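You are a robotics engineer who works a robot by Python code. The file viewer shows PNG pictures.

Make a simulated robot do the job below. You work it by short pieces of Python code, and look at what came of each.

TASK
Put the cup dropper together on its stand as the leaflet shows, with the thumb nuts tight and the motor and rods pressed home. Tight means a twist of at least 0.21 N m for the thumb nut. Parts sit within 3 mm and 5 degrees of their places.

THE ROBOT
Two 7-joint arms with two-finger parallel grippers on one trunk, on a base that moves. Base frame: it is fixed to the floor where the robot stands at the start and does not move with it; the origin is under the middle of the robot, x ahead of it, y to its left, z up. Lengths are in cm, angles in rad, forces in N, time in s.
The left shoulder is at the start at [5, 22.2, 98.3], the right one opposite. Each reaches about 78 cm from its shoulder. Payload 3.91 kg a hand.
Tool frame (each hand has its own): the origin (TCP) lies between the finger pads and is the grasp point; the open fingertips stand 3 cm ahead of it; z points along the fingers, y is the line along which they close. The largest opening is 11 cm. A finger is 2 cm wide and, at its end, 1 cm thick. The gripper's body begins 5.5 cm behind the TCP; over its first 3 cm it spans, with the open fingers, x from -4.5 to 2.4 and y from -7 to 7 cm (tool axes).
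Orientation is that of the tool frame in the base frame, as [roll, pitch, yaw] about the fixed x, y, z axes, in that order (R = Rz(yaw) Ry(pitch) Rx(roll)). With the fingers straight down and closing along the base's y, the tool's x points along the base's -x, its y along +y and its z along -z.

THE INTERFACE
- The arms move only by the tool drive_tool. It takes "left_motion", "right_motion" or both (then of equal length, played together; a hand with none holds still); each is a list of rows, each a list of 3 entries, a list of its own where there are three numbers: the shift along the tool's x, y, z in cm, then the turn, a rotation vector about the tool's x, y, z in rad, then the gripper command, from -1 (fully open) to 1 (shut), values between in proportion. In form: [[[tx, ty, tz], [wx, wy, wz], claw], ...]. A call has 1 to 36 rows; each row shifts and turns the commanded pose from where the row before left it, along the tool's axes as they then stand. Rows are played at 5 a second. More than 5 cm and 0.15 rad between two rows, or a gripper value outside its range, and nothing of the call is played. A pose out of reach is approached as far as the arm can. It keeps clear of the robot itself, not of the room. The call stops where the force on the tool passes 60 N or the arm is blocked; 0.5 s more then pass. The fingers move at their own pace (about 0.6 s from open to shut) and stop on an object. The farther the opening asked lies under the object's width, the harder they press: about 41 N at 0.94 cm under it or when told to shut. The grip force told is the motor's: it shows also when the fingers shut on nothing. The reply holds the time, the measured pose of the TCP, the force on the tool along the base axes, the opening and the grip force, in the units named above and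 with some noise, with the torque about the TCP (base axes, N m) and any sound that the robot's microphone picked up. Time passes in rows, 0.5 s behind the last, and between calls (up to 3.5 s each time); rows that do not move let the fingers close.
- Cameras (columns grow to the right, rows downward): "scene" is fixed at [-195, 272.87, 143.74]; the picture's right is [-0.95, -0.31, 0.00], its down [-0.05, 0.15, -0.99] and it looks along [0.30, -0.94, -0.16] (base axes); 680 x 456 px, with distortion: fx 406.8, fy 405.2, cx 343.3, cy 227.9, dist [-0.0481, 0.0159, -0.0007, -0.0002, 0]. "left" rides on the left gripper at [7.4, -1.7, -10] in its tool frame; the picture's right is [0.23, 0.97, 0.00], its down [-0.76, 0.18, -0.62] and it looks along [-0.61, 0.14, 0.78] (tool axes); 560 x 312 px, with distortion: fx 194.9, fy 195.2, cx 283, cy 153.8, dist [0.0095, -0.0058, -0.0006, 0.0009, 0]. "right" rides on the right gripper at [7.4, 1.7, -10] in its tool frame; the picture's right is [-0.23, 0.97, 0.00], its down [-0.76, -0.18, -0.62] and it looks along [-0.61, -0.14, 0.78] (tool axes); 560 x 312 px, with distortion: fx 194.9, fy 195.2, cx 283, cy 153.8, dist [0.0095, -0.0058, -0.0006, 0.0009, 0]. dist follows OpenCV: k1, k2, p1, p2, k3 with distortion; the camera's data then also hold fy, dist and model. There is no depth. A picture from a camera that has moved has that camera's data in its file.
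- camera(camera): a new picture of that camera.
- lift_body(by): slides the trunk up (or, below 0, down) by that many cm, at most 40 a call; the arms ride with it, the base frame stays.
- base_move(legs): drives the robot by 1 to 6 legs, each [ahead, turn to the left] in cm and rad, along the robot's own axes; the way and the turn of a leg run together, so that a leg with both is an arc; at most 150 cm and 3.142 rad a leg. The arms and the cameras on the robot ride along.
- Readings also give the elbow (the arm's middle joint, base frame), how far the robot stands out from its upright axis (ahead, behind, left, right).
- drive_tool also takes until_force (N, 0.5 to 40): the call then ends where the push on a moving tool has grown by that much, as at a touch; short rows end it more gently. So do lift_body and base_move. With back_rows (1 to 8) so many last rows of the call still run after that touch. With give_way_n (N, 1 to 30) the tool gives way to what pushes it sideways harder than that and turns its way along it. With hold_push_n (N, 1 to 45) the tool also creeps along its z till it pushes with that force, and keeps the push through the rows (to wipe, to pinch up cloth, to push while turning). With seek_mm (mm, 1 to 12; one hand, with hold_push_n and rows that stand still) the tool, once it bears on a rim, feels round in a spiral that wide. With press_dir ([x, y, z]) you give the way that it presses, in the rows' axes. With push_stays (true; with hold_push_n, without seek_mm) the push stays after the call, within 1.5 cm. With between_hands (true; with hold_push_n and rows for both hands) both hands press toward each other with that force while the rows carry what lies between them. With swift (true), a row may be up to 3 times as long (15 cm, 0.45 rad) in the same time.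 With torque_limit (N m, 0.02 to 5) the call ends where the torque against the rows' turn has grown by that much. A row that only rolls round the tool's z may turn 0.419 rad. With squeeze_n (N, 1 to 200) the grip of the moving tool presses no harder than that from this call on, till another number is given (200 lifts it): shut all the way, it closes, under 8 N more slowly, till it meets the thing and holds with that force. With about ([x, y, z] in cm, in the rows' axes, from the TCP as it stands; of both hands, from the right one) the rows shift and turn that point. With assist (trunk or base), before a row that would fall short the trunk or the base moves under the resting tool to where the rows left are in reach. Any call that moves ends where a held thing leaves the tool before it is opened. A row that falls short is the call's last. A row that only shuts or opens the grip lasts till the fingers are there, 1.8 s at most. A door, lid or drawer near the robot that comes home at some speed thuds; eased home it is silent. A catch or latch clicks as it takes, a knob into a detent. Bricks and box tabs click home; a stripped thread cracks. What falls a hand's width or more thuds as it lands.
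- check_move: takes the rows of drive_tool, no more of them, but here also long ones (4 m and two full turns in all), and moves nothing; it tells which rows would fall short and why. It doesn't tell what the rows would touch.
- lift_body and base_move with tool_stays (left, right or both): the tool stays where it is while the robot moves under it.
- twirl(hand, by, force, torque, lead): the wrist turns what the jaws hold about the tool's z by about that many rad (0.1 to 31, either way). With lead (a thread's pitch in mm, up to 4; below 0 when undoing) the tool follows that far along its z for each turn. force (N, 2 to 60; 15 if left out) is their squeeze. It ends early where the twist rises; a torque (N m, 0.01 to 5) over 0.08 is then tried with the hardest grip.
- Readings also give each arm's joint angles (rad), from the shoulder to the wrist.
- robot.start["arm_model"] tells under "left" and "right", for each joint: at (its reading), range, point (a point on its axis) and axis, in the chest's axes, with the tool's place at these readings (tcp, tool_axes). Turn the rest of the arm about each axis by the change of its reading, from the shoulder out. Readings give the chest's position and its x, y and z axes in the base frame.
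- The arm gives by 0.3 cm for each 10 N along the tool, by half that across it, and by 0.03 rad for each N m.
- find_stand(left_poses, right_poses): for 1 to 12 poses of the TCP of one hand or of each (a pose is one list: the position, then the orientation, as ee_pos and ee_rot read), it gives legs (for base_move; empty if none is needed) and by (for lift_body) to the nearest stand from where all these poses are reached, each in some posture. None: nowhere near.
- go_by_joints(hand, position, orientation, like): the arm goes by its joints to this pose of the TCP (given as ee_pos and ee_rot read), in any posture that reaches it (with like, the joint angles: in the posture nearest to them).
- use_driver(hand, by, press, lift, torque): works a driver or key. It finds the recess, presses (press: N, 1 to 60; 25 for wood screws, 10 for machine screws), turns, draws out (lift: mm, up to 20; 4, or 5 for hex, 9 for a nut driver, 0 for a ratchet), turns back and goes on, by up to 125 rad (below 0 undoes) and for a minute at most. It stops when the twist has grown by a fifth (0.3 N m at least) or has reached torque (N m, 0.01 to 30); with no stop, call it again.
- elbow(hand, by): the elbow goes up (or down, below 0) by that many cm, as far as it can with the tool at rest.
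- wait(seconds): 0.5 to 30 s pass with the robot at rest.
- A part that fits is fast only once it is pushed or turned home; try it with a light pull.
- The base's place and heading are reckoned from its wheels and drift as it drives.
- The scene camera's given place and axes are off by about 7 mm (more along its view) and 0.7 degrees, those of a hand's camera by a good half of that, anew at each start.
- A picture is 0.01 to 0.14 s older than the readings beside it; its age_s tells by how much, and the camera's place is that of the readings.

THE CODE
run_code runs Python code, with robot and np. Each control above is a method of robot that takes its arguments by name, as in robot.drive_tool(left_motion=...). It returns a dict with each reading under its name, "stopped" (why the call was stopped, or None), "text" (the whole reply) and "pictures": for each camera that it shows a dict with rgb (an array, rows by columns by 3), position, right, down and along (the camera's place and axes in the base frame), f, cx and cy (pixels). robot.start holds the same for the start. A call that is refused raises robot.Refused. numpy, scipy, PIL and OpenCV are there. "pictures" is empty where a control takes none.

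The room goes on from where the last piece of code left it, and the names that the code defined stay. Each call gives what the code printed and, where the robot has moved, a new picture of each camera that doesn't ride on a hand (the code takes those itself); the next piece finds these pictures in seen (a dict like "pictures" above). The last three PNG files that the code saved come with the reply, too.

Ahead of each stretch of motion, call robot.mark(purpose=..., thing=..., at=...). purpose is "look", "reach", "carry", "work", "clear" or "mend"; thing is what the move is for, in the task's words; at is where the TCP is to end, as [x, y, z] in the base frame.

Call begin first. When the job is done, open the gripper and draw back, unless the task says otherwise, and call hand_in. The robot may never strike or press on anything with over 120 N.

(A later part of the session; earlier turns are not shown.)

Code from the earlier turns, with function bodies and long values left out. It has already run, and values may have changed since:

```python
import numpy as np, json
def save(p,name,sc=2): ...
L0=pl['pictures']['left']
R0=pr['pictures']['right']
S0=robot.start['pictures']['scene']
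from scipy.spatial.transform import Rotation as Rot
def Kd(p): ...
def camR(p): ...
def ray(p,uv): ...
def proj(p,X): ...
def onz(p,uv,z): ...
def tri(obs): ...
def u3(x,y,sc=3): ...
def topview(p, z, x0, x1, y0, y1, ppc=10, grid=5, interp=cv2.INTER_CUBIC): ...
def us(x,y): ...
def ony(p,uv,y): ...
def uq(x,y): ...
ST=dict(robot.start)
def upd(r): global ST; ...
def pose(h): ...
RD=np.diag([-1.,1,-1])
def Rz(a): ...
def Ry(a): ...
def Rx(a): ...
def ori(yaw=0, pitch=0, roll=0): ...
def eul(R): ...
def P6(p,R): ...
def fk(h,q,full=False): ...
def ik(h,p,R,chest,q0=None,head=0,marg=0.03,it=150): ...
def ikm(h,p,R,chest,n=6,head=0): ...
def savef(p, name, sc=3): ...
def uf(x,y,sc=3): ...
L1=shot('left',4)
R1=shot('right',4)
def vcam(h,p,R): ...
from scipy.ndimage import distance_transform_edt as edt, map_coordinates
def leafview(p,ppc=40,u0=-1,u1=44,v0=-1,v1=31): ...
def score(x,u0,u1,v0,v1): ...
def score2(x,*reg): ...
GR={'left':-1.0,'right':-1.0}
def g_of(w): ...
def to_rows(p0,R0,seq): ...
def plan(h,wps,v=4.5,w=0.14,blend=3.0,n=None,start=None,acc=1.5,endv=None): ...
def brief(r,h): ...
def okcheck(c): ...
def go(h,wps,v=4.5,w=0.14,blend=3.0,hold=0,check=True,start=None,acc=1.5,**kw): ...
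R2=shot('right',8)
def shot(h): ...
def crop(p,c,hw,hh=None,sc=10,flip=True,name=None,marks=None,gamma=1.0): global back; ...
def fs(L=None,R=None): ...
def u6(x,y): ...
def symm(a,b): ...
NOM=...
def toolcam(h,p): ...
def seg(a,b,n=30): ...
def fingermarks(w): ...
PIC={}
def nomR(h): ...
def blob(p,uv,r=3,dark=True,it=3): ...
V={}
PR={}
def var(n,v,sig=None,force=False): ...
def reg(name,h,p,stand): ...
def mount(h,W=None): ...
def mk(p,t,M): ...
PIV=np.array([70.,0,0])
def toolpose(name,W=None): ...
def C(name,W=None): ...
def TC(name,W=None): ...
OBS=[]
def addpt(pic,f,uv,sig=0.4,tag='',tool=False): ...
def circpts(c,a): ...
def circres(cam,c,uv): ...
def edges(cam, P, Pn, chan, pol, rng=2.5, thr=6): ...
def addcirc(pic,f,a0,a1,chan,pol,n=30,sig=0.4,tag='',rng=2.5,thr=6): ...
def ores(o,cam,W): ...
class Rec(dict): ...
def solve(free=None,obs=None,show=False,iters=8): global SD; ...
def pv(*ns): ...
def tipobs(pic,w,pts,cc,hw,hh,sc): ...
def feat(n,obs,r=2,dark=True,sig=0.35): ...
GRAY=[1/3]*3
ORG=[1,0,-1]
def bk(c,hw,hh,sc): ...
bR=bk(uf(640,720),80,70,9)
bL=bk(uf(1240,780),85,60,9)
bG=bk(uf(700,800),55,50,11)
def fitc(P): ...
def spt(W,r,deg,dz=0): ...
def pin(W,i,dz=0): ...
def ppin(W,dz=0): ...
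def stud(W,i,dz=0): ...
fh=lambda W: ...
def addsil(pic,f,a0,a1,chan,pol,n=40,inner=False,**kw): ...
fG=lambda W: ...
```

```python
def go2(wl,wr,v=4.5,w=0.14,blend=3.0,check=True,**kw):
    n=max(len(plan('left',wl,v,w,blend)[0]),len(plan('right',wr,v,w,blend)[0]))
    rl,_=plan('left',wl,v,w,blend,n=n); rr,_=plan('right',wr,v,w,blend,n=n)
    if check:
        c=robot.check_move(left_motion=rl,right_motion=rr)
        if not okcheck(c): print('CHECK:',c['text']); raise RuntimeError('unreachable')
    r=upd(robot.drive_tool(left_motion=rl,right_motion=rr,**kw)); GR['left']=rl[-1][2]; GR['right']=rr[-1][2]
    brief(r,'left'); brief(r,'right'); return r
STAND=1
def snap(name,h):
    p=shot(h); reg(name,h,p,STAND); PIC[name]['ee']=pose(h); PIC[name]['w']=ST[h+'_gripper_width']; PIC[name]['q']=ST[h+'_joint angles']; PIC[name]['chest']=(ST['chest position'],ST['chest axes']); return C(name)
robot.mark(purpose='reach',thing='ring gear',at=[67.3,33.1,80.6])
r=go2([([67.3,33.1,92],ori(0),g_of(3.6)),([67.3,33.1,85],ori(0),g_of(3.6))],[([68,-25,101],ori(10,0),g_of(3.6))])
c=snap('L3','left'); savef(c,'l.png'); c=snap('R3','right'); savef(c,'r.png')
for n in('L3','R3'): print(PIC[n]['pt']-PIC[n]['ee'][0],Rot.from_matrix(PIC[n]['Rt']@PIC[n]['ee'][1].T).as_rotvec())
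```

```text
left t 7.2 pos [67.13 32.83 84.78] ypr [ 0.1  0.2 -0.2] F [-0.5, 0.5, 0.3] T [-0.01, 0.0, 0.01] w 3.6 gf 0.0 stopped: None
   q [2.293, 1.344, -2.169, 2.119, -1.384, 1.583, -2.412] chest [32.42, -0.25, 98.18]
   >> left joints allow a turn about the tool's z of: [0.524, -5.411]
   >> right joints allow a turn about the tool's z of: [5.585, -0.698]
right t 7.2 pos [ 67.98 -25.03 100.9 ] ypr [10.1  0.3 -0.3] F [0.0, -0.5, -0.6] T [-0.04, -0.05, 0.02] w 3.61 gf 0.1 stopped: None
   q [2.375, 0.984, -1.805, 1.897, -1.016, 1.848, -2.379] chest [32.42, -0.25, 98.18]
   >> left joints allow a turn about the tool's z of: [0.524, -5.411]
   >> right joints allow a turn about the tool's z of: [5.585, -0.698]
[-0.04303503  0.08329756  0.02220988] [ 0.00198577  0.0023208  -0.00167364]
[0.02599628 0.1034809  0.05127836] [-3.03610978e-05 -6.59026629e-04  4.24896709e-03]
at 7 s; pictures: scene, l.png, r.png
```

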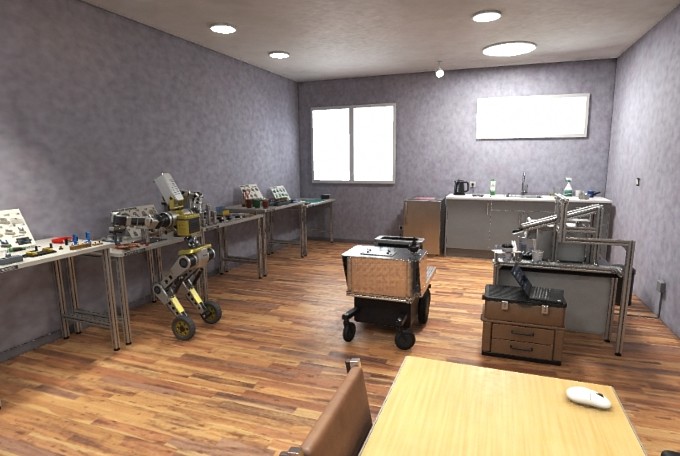

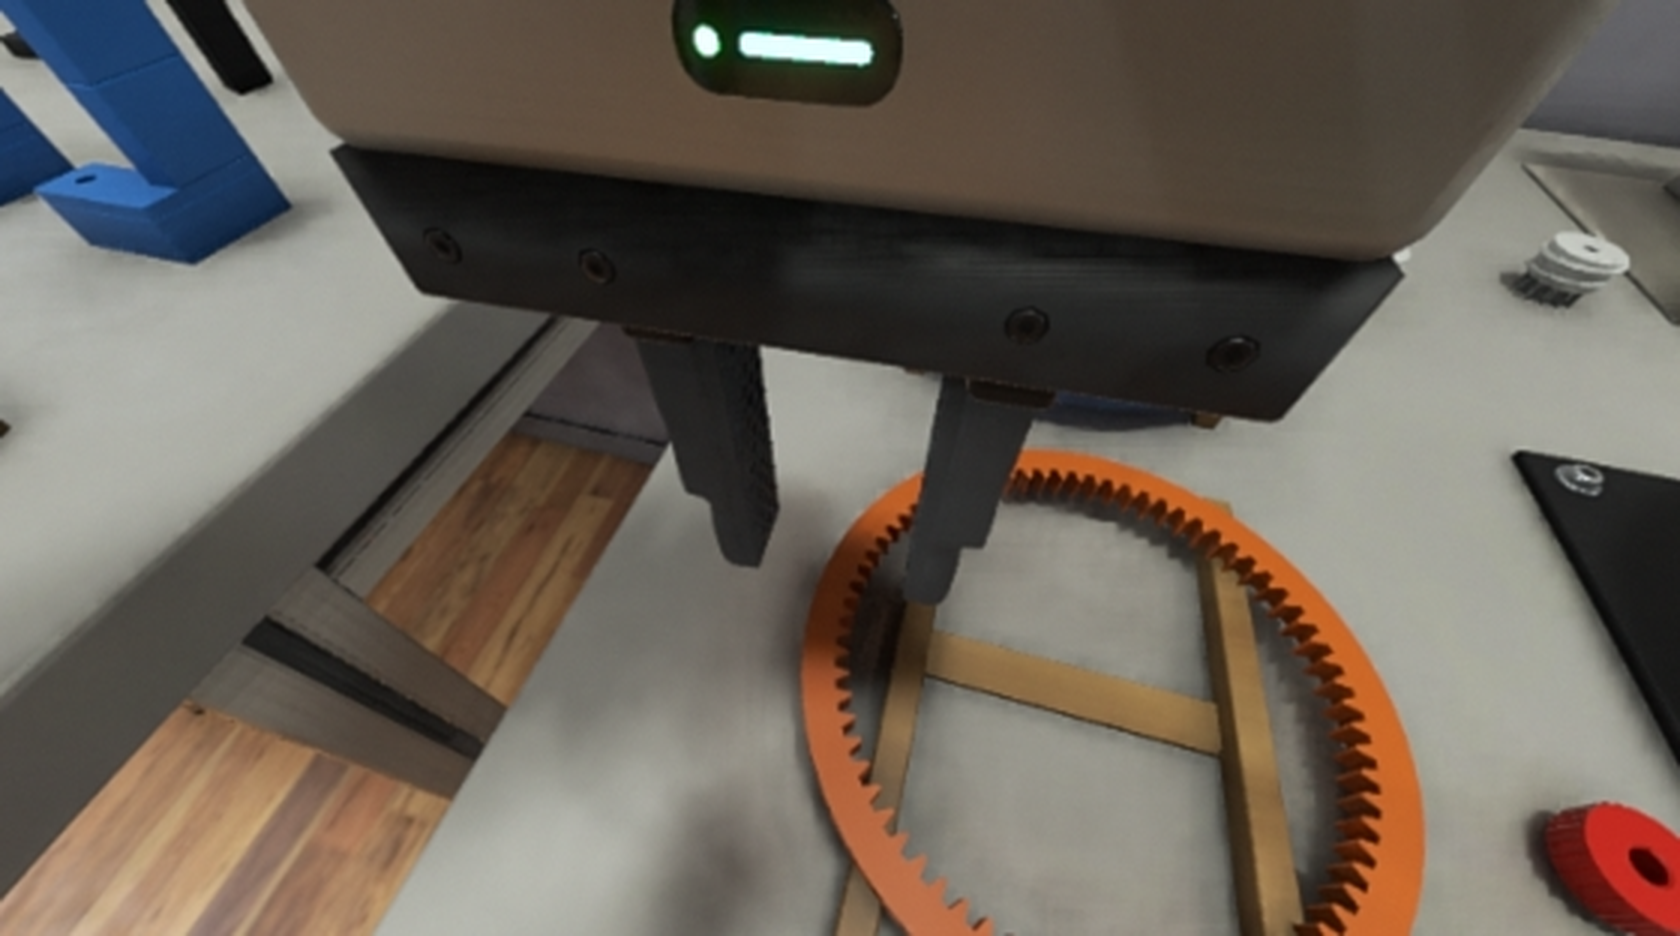

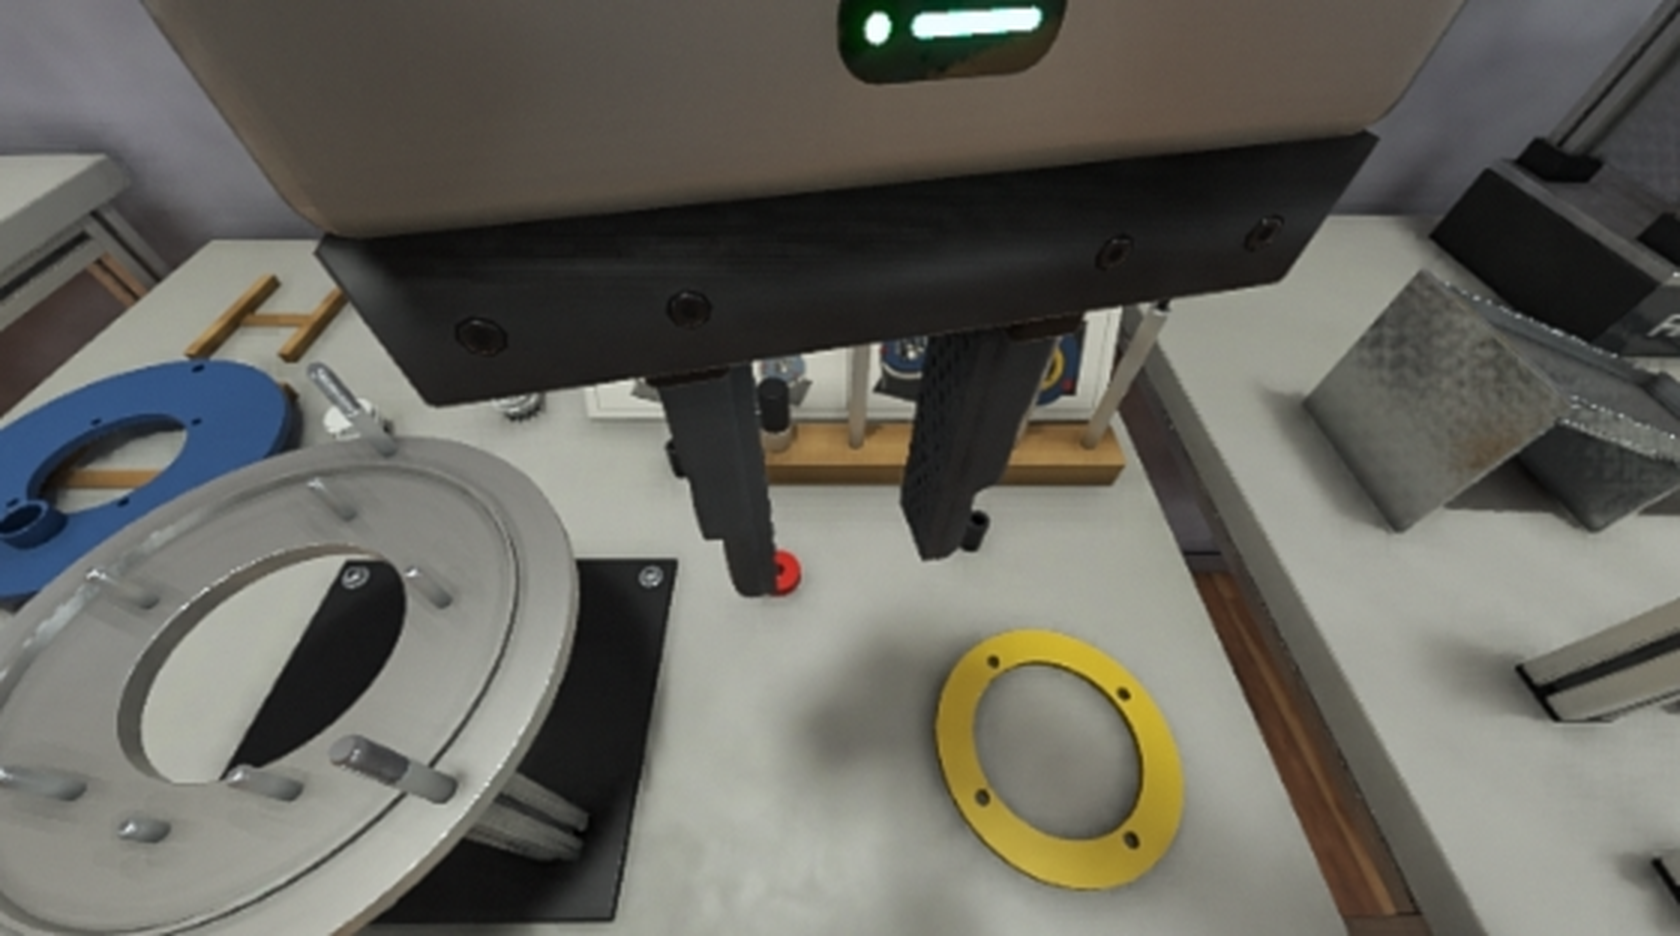

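```python
for n in('L3','R3'):
    e=PIC[n]; p,R=fk(e['h'],e['q']); A=np.array(e['chest'][1]).T; print(n,np.round(A@p+e['chest'][0],2),e['ee'][0],np.round(e['pt'],2),np.round(Rot.from_matrix(A@R@e['ee'][1].T).as_rotvec(),4))
print(ST['left_elbow'],ST['right_elbow'],ST['chest axes'],ST['robot x, y, heading'])
print('next bench corner',tri([(C('L1'),uf(243,893)),(S0,uq(452,372))]))
print('blue top',tri([(C('L1'),uf(258,505)),(S0,uq(350,328))]))
print(len(addsil('L3',fG,-150,170,ORG,-1,70,tag='ring',thr=25,rng=3.5)))
feat('camD',[('L3',uf(1590,249)),('R1',uf(636,467))],r=2)
feat('pc2',[('L3',uf(1513,452))],r=0); feat('pc',[('R3',uf(613,919))],r=0)
feat('yh0',[('R3',uf(982,797))],r=3);feat('yh1',[('R3',uf(1131,839))],r=3);feat('yh2',[('R3',uf(1123,693))],r=3);feat('yh3',[('R3',uf(993,662))],r=3)
feat('lh2',[('R3',uf(198,368))],r=3); feat('lr2',[('R3',uf(197,421))],r=2); feat('lr3',[('R3',uf(96,421))],r=2)
feat('nutB',[('L3',uf(1647,864))],r=9,sig=0.8)
addcirc('R3',fh,140,320,GRAY,0,30,tag='hole',thr=10)
solve(show=0.6); pv('S','rhole','rpin','rpp','rstud','hpin','hpp','hstud','G','hG','cam_left','cam_right','pc','yh0','camD','nutB')
def standmarks(W=V):
    a=np.linspace(0,2*np.pi,120); S=W['S']; P=[circpts([*S[:3],W['rhole'][0]],a),circpts([S[0],S[1],S[2],W['rlip'][0]],a)]
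    P+=[seg(pin(W,i),pin(W,i,W['hpin'][0]),8) for i in range(5)]+[seg(stud(W,i),stud(W,i,W['hstud'][0]),14) for i in range(3)]+[seg(ppin(W),ppin(W,W['hpp'][0]),4)]
    return np.vstack(P)
c=C('R3'); crop(c,uf(300,650),100,100,sc=7,name='a.png',marks=[proj(c,standmarks())])
c=C('L3'); a=np.linspace(0,2*np.pi,200); crop(c,uf(1110,700),115,90,sc=7,name='b.png',marks=[proj(c,circpts(V['G'],a)),proj(c,circpts([*V['G'][:3],7.05],a))])
crop(c,uf(1570,270),25,20,sc=20,name='c.png');
```

```text
L3 [67.14 32.87 84.65] [67.13 32.83 84.78] [67.09 32.91 84.8 ] [-0.0001  0.001   0.0002]
R3 [ 67.98 -25.07 100.76] [ 67.98 -25.03 100.9 ] [ 68.01 -24.93 100.95] [-0.0009  0.0008  0.0013]
[44.28, 50.99, 102.85] [50.47, -46.06, 111.12] [[1.0, 0.0017, 0.0], [-0.0017, 1.0, 0.0], [0.0, 0.0, 1.0]] [32.32, -0.09, -0.001]
next bench corner (array([56.98853365, 46.73890806, 84.39660469]), [[1.7, 5.7], [1.4, 0.4]])
blue top (array([74.14919294, 54.06167003, 93.37519405]), [[-0.2, -0.3], [-0.1, -0.1]])
45
   R0 yh2 2 rms 0.78 [-0.9  0.6]
   L0 pc2 2 rms 0.62 [-0.9 -0.1]
   R1 studbase0 2 rms 0.63 [-0.2 -0.9]
   L1 studbase0 2 rms 0.72 [ 0.9 -0.5]
   R3 hole 29 rms 0.86 mean 0.23
S [ 6.995e+01 -3.750e+00  8.916e+01 -4.000e-02] +- [0.06 0.05 0.08 0.  ]
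rhole [4.61] +- [0.02]
rpin [6.02] +- [0.03]
rpp [5.98] +- [0.07]
rstud [9.7] +- [0.05]
hpin [2.15] +- [0.08]
hpp [0.69] +- [0.34]
hstud [5.] +- [0.13]
G [67.26 25.41 78.04  8.36] +- [0.07 0.06 0.11 0.03]
hG [0.7] +- [0.1]
cam_left [ 4.174e-01  1.366e-01 -8.530e-02 -3.700e-03 -2.000e-04 -1.700e-03] +- [0.0481 0.0447 0.0623 0.0019 0.002  0.0019]
cam_right [3.533e-01 5.355e-01 1.689e-01 6.000e-03 1.900e-03 4.000e-04] +- [0.0482 0.0472 0.0605 0.0019 0.0021 0.0019]
pc [ 61.64 -14.33  75.89] +- [0.1  0.09 0.23]
yh0 [ 65.7  -32.76  76.31] +- [0.11 0.12 0.23]
camD [95.86 -0.99 78.58] +- [0.16 0.11 0.14]
nutB [65.51 11.35 77.31] +- [0.07 0.07 0.11]
at 7 s; pictures: a.png, b.png, c.png
```

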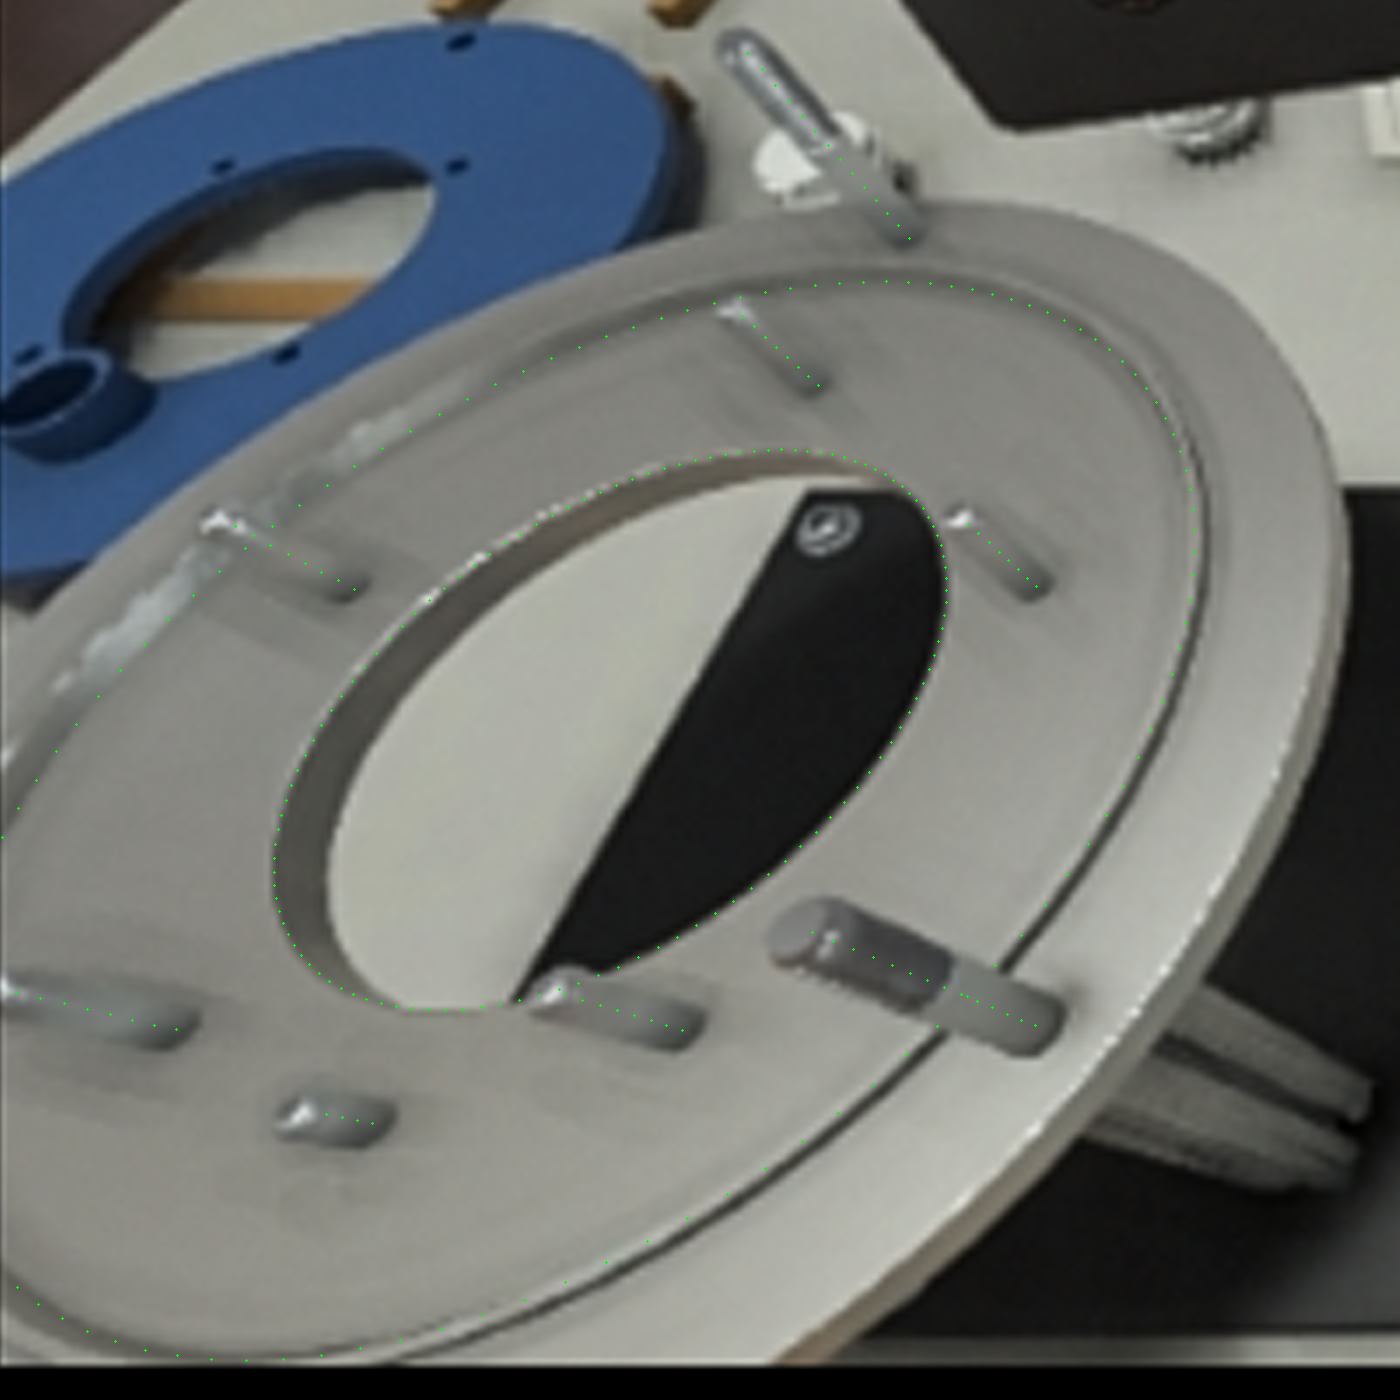

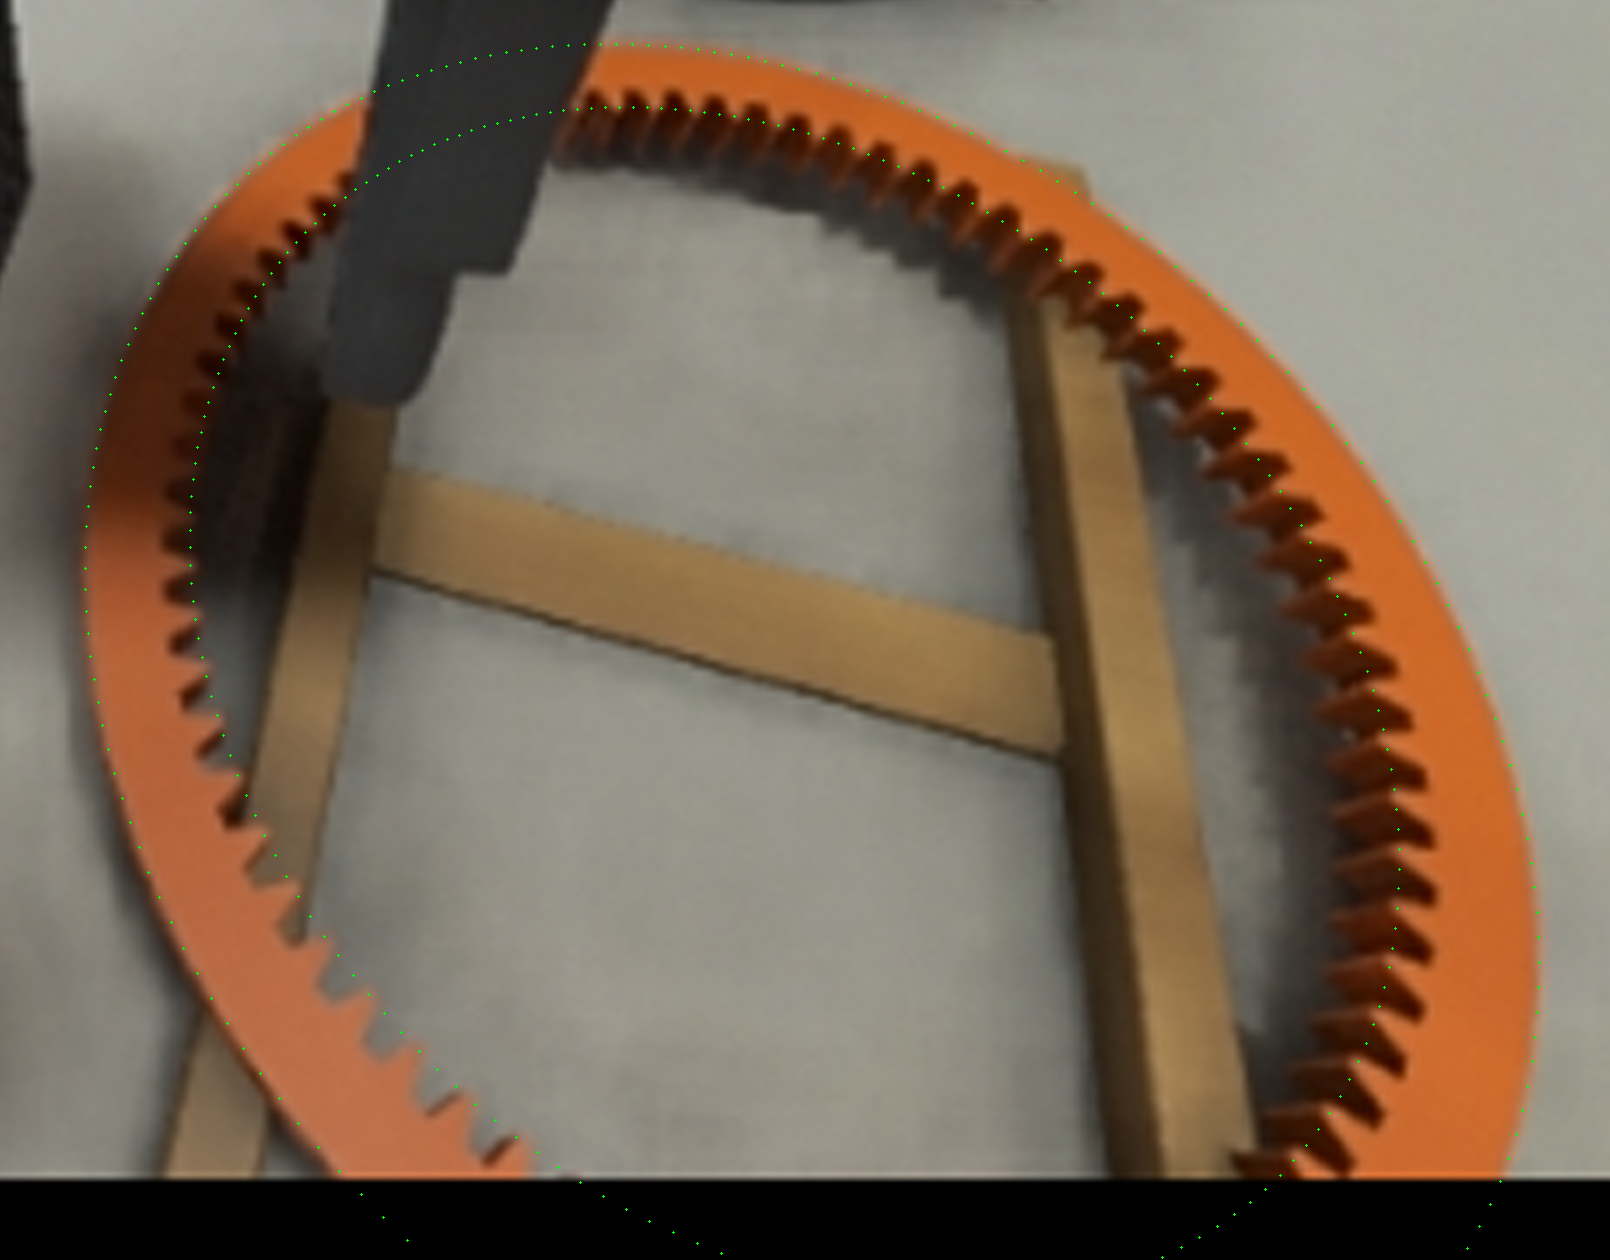

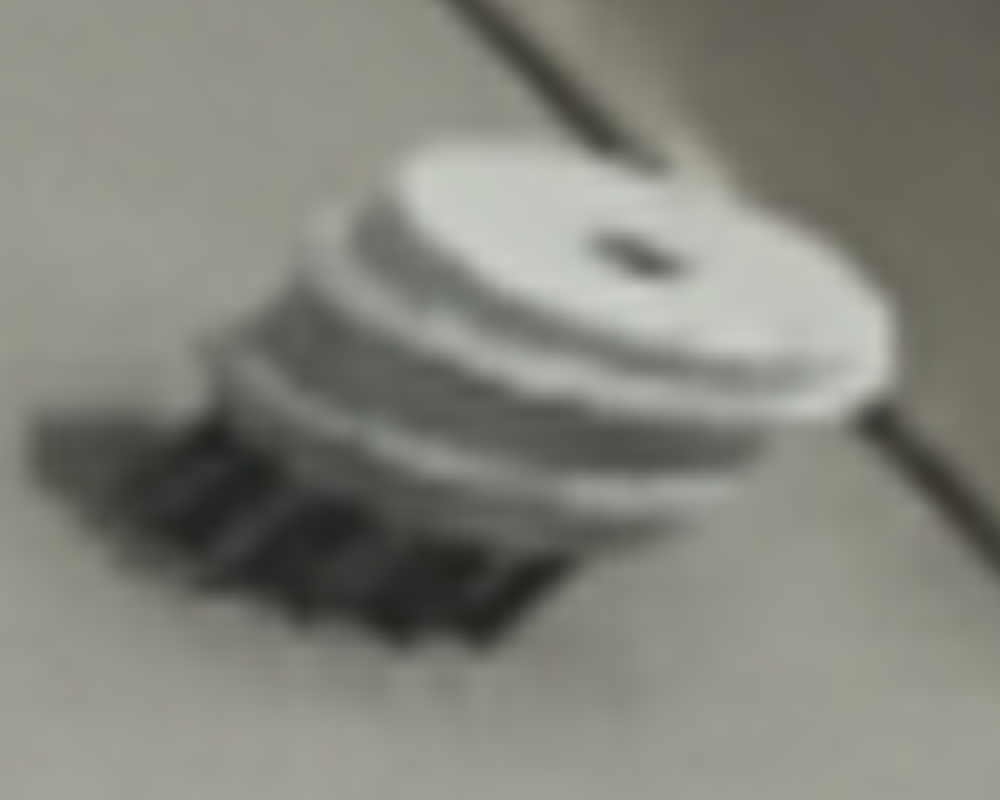

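```python
def est(h):
    p1,R1_=pose(h); pc=shot(h); Rt=camR(pc)@NOM[h]['R'].T; pt=np.array(pc['position'])-Rt@NOM[h]['t']
    pf,Rf=fk(h,ST[h+'_joint angles']); A=np.array(ST['chest axes']).T; U,_,Vt=np.linalg.svd(A@Rf); Rf=U@Vt
    return (p1+pt)/2,Rot.from_matrix([R1_,Rt,Rf]).mean().as_matrix()
def go(h,wps,v=4.5,w=0.14,blend=3.0,hold=0,check=True,start=None,acc=1.5,grip=None,gn=3,pre=None,**kw):
    rows,seq=plan(h,wps,v,w,blend,start=start or est(h),acc=acc)
    if pre: rows=pre+rows
    rows+= [[[0,0,0],[0,0,0],rows[-1][2]]]*hold
    if grip is not None: rows+=[[[0,0,0],[0,0,0],grip]]*gn
    if check:
        c=robot.check_move(**{h+'_motion':rows[:36]})
        if not okcheck(c): print('CHECK:',c['text']); raise RuntimeError('unreachable')
    for i in range(0,len(rows),36):
        r=upd(robot.drive_tool(**{h+'_motion':rows[i:i+36]},**kw))
        if r['stopped']: break
    GR[h]=rows[-1][2]; brief(r,h); return r
def brief(r,h):
    p,R=pose(h); e=Rot.from_matrix(R@RD.T).as_euler('ZYX',degrees=True)
    print(h,'t',r.get('time'),'pos',p,'ypr',np.round([e[0],-e[1],e[2]],1),'F',r.get(h+'_wrist_force'),'T',r.get(h+'_ft_torque'),'w',r.get(h+'_gripper_width'),'gf',r.get(h+'_grasp_force'),'stopped:',r.get('stopped'))
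    print('   q',r.get(h+'_joint angles'),'elbow',r.get(h+'_elbow'),'chest',r.get('chest position'))
    known=('time','left_','right_','trunk travel','robot x','stands out','chest ','left joints allow','right joints allow')
    for ln in r['text'].split('\n'):
        if not ln.startswith(known): print('   >>',ln)
def snap(name,h):
    p=shot(h); reg(name,h,p,STAND); e=PIC[name]; e['ee']=pose(h); e['w']=ST[h+'_gripper_width']; e['q']=ST[h+'_joint angles']; e['chest']=(ST['chest position'],ST['chest axes'])
    e['pt'],e['Rt']=est(h); var('pic_'+name,np.zeros(6),[.045,.045,.045,.0012,.0012,.0012],force=True); return C(name)
robot.mark(purpose='reach',thing='ring gear',at=[67.26,33.11,80.4])
r=go('left',[([67.26,33.11,82],ori(0),g_of(3.2)),([67.26,33.11,80.4],ori(0),g_of(3.0))],v=2.0,blend=1,grip=1.0,gn=2)
c=snap('L4','left'); savef(c,'l.png')
```

```text
left t 9.3 pos [67.49 33.21 80.43] ypr [-0.3 -0.1  0.1] F [0.3, 0.8, 0.4] T [0.03, -0.03, -0.01] w 1.31 gf 41.2 stopped: None
   q [2.187, 1.344, -2.208, 2.119, -1.477, 1.478, -2.421] elbow [45.04, 50.68, 102.36] chest [32.42, -0.25, 98.18]
at 9 s; pictures: scene, l.png
```

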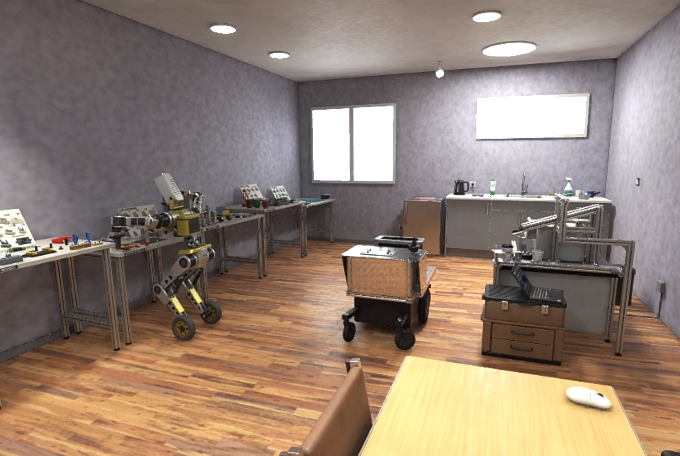

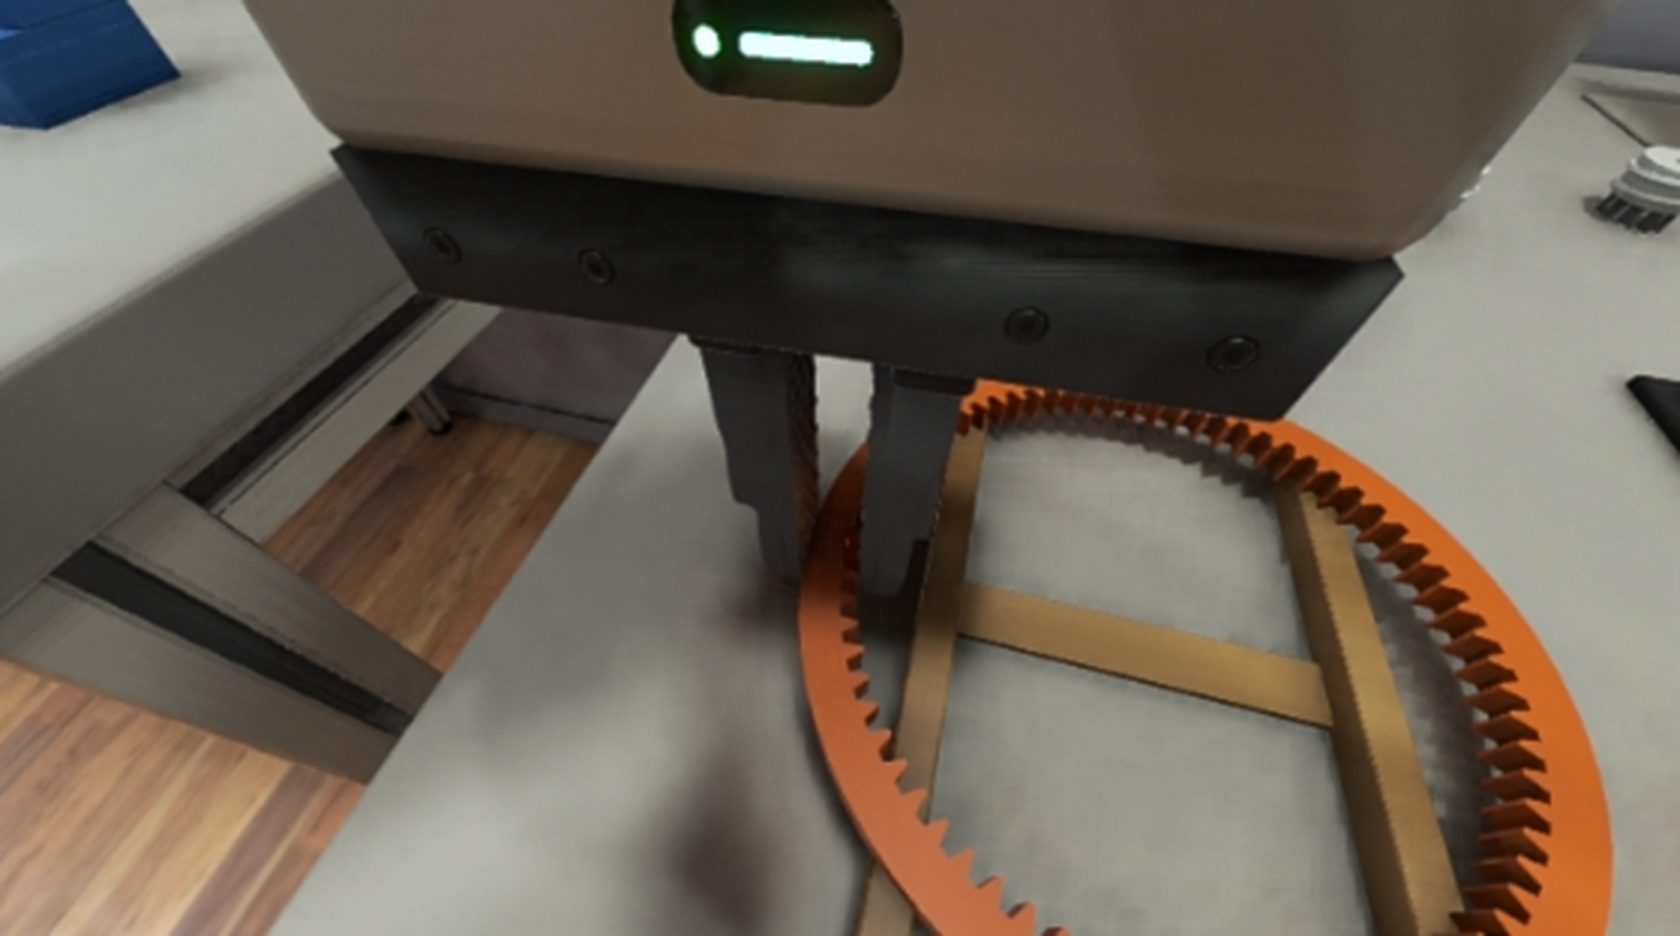

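```python
robot.mark(purpose='carry',thing='ring gear',at=[70.15,4.0,92.3])
r=go('left',[([67.5,33.2,85],),([68,27,98],),([70.15,6,101],ori(0)),([70.15,4.0,99.5],ori(0))],v=4,w=0.12)
c=snap('L5','left'); savef(c,'l.png'); c=snap('R5','right'); savef(c,'r.png'); print(est('left')[0])
```

```text
left t 12.4 pos [70.33  4.12 99.49] ypr [-0.   0.1 -0. ] F [0.2, -0.2, 0.7] T [0.07, -0.01, 0.0] w 1.31 gf 40.7 stopped: None
   q [2.311, 0.349, -1.808, 1.653, -0.881, 1.571, -1.925] elbow [58.78, 30.18, 117.44] chest [32.48, -0.11, 98.41]
[70.28615959  4.14042142 99.58075838]
at 12 s; pictures: scene, l.png, r.png
```

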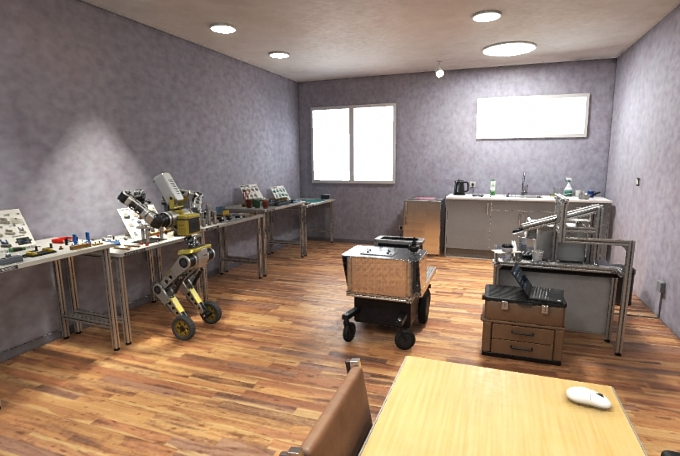

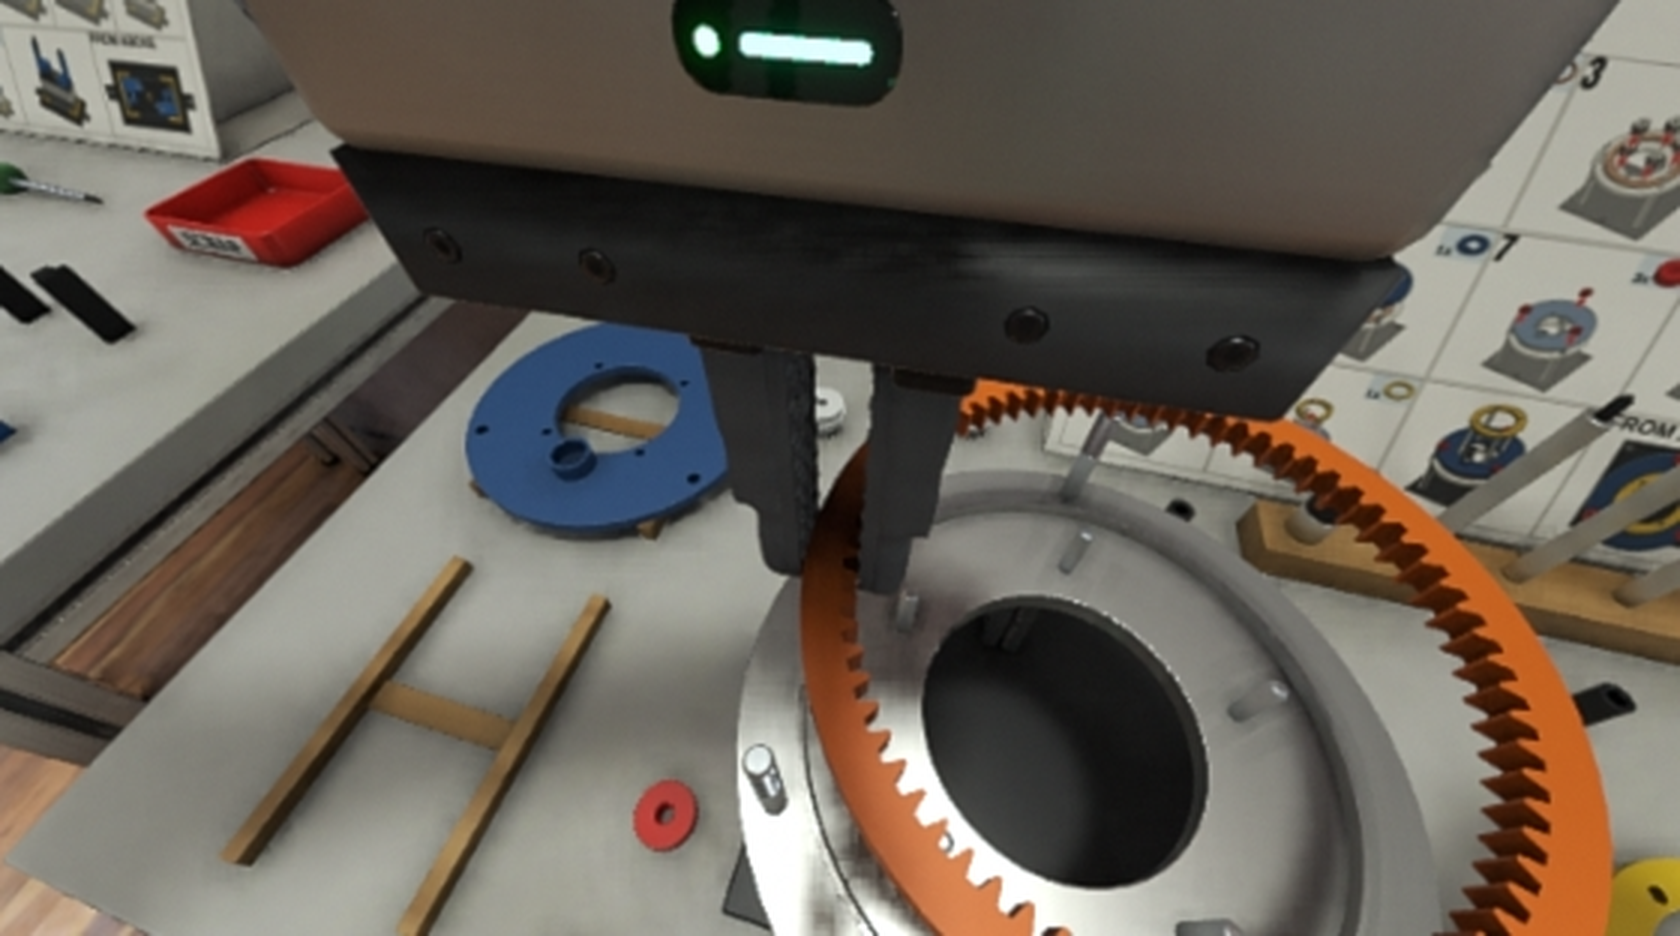

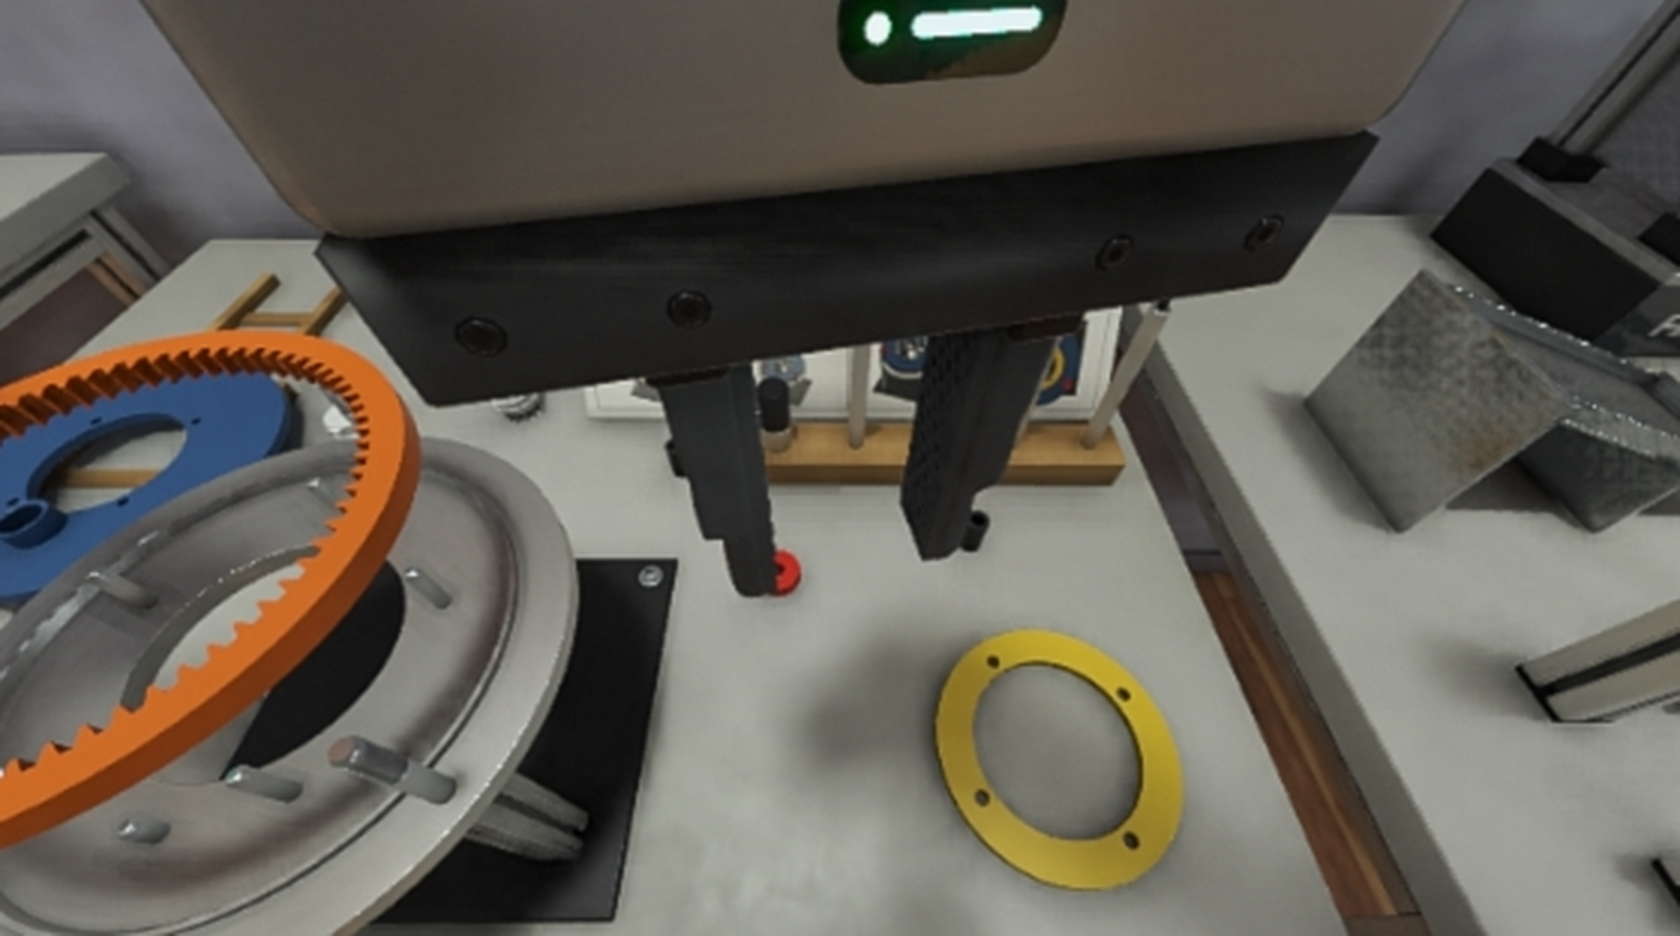

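```python
var('G5',[70.1,-3.6,97.2],None)
fG5=lambda W:[W['G5'][0],W['G5'][1],W['G5'][2],W['G5'][2]-W['hG'][0],W['G'][3]]
print(len(addsil('L5',fG5,-140,-12,ORG,-1,40,tag='ring5',thr=25,rng=4)),len(addsil('L5',fG5,100,150,ORG,-1,20,tag='ring5',thr=25,rng=4)),len(addsil('R5',fG5,-130,70,ORG,-1,60,tag='ring5',thr=25,rng=4)))
addcirc('L5',fh,-170,110,GRAY,1,50,tag='hole',thr=15)
feat('lh0',[('L5',uf(481,430))],r=3); feat('lh1',[('L5',uf(693,478))],r=3); feat('lr0',[('L5',uf(546,432))]); feat('lr1',[('L5',uf(639,453))]); feat('lr2',[('L5',uf(684,383))]); feat('lr3',[('L5',uf(598,365))])
feat('nutB',[('L5',uf(665,813))],r=0); feat('lf2',[('L5',uf(1471,244))],r=2,dark=False); feat('lf4',[('L5',uf(1399,390))],r=0)
for i,q in enumerate([(982,797),(1131,839),(1123,693),(993,662)]): feat('yh%d'%i,[('R5',uf(*q))],r=3)
feat('lr2',[('R5',uf(197,421))],r=2); addcirc('R5',fh,-90,-30,GRAY,1,15,tag='hole',thr=15)
solve(show=0.65); pv('S','G','G5','hG','cam_left','cam_right','pic_L5','pic_R5')
c=C('L5'); a=np.linspace(0,2*np.pi,200); crop(c,uf(1150,650),160,100,sc=5,name='a.png',marks=[proj(c,standmarks()),proj(c,circpts([*V['G5'],V['G'][3]],a))]);
print(toolpose('L5')[0])
```

```text
20 11 39
   R0 yh2 2 rms 0.88 [-1.1  0.6]
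   L1 studbase0 2 rms 0.83 [ 1.  -0.5]
   R3 hole 29 rms 0.84 mean 0.16
S [ 6.994e+01 -3.730e+00  8.914e+01 -5.000e-02] +- [0.05 0.04 0.07 0.  ]
G [67.23 25.42 77.99  8.4 ] +- [0.07 0.06 0.09 0.02]
G5 [70.34 -3.57 97.07] +- [0.05 0.04 0.06]
hG [0.25] +- [0.06]
cam_left [ 0.4149  0.1186 -0.1299 -0.0043  0.0012 -0.0012] +- [0.0459 0.0404 0.0605 0.0016 0.0018 0.0016]
cam_right [3.415e-01 5.288e-01 1.832e-01 5.000e-03 2.100e-03 5.000e-04] +- [0.0458 0.0431 0.0582 0.0017 0.0019 0.0017]
pic_L5 [-0.01 -0.06  0.03  0.    0.   -0.  ] +- [0.03 0.03 0.04 0.   0.   0.  ]
pic_R5 [ 0.03  0.01 -0.01  0.   -0.    0.  ] +- [0.03 0.04 0.03 0.   0.   0.  ]
[70.27728452  4.08032786 99.61236165]
at 12 s; pictures: a.png
```

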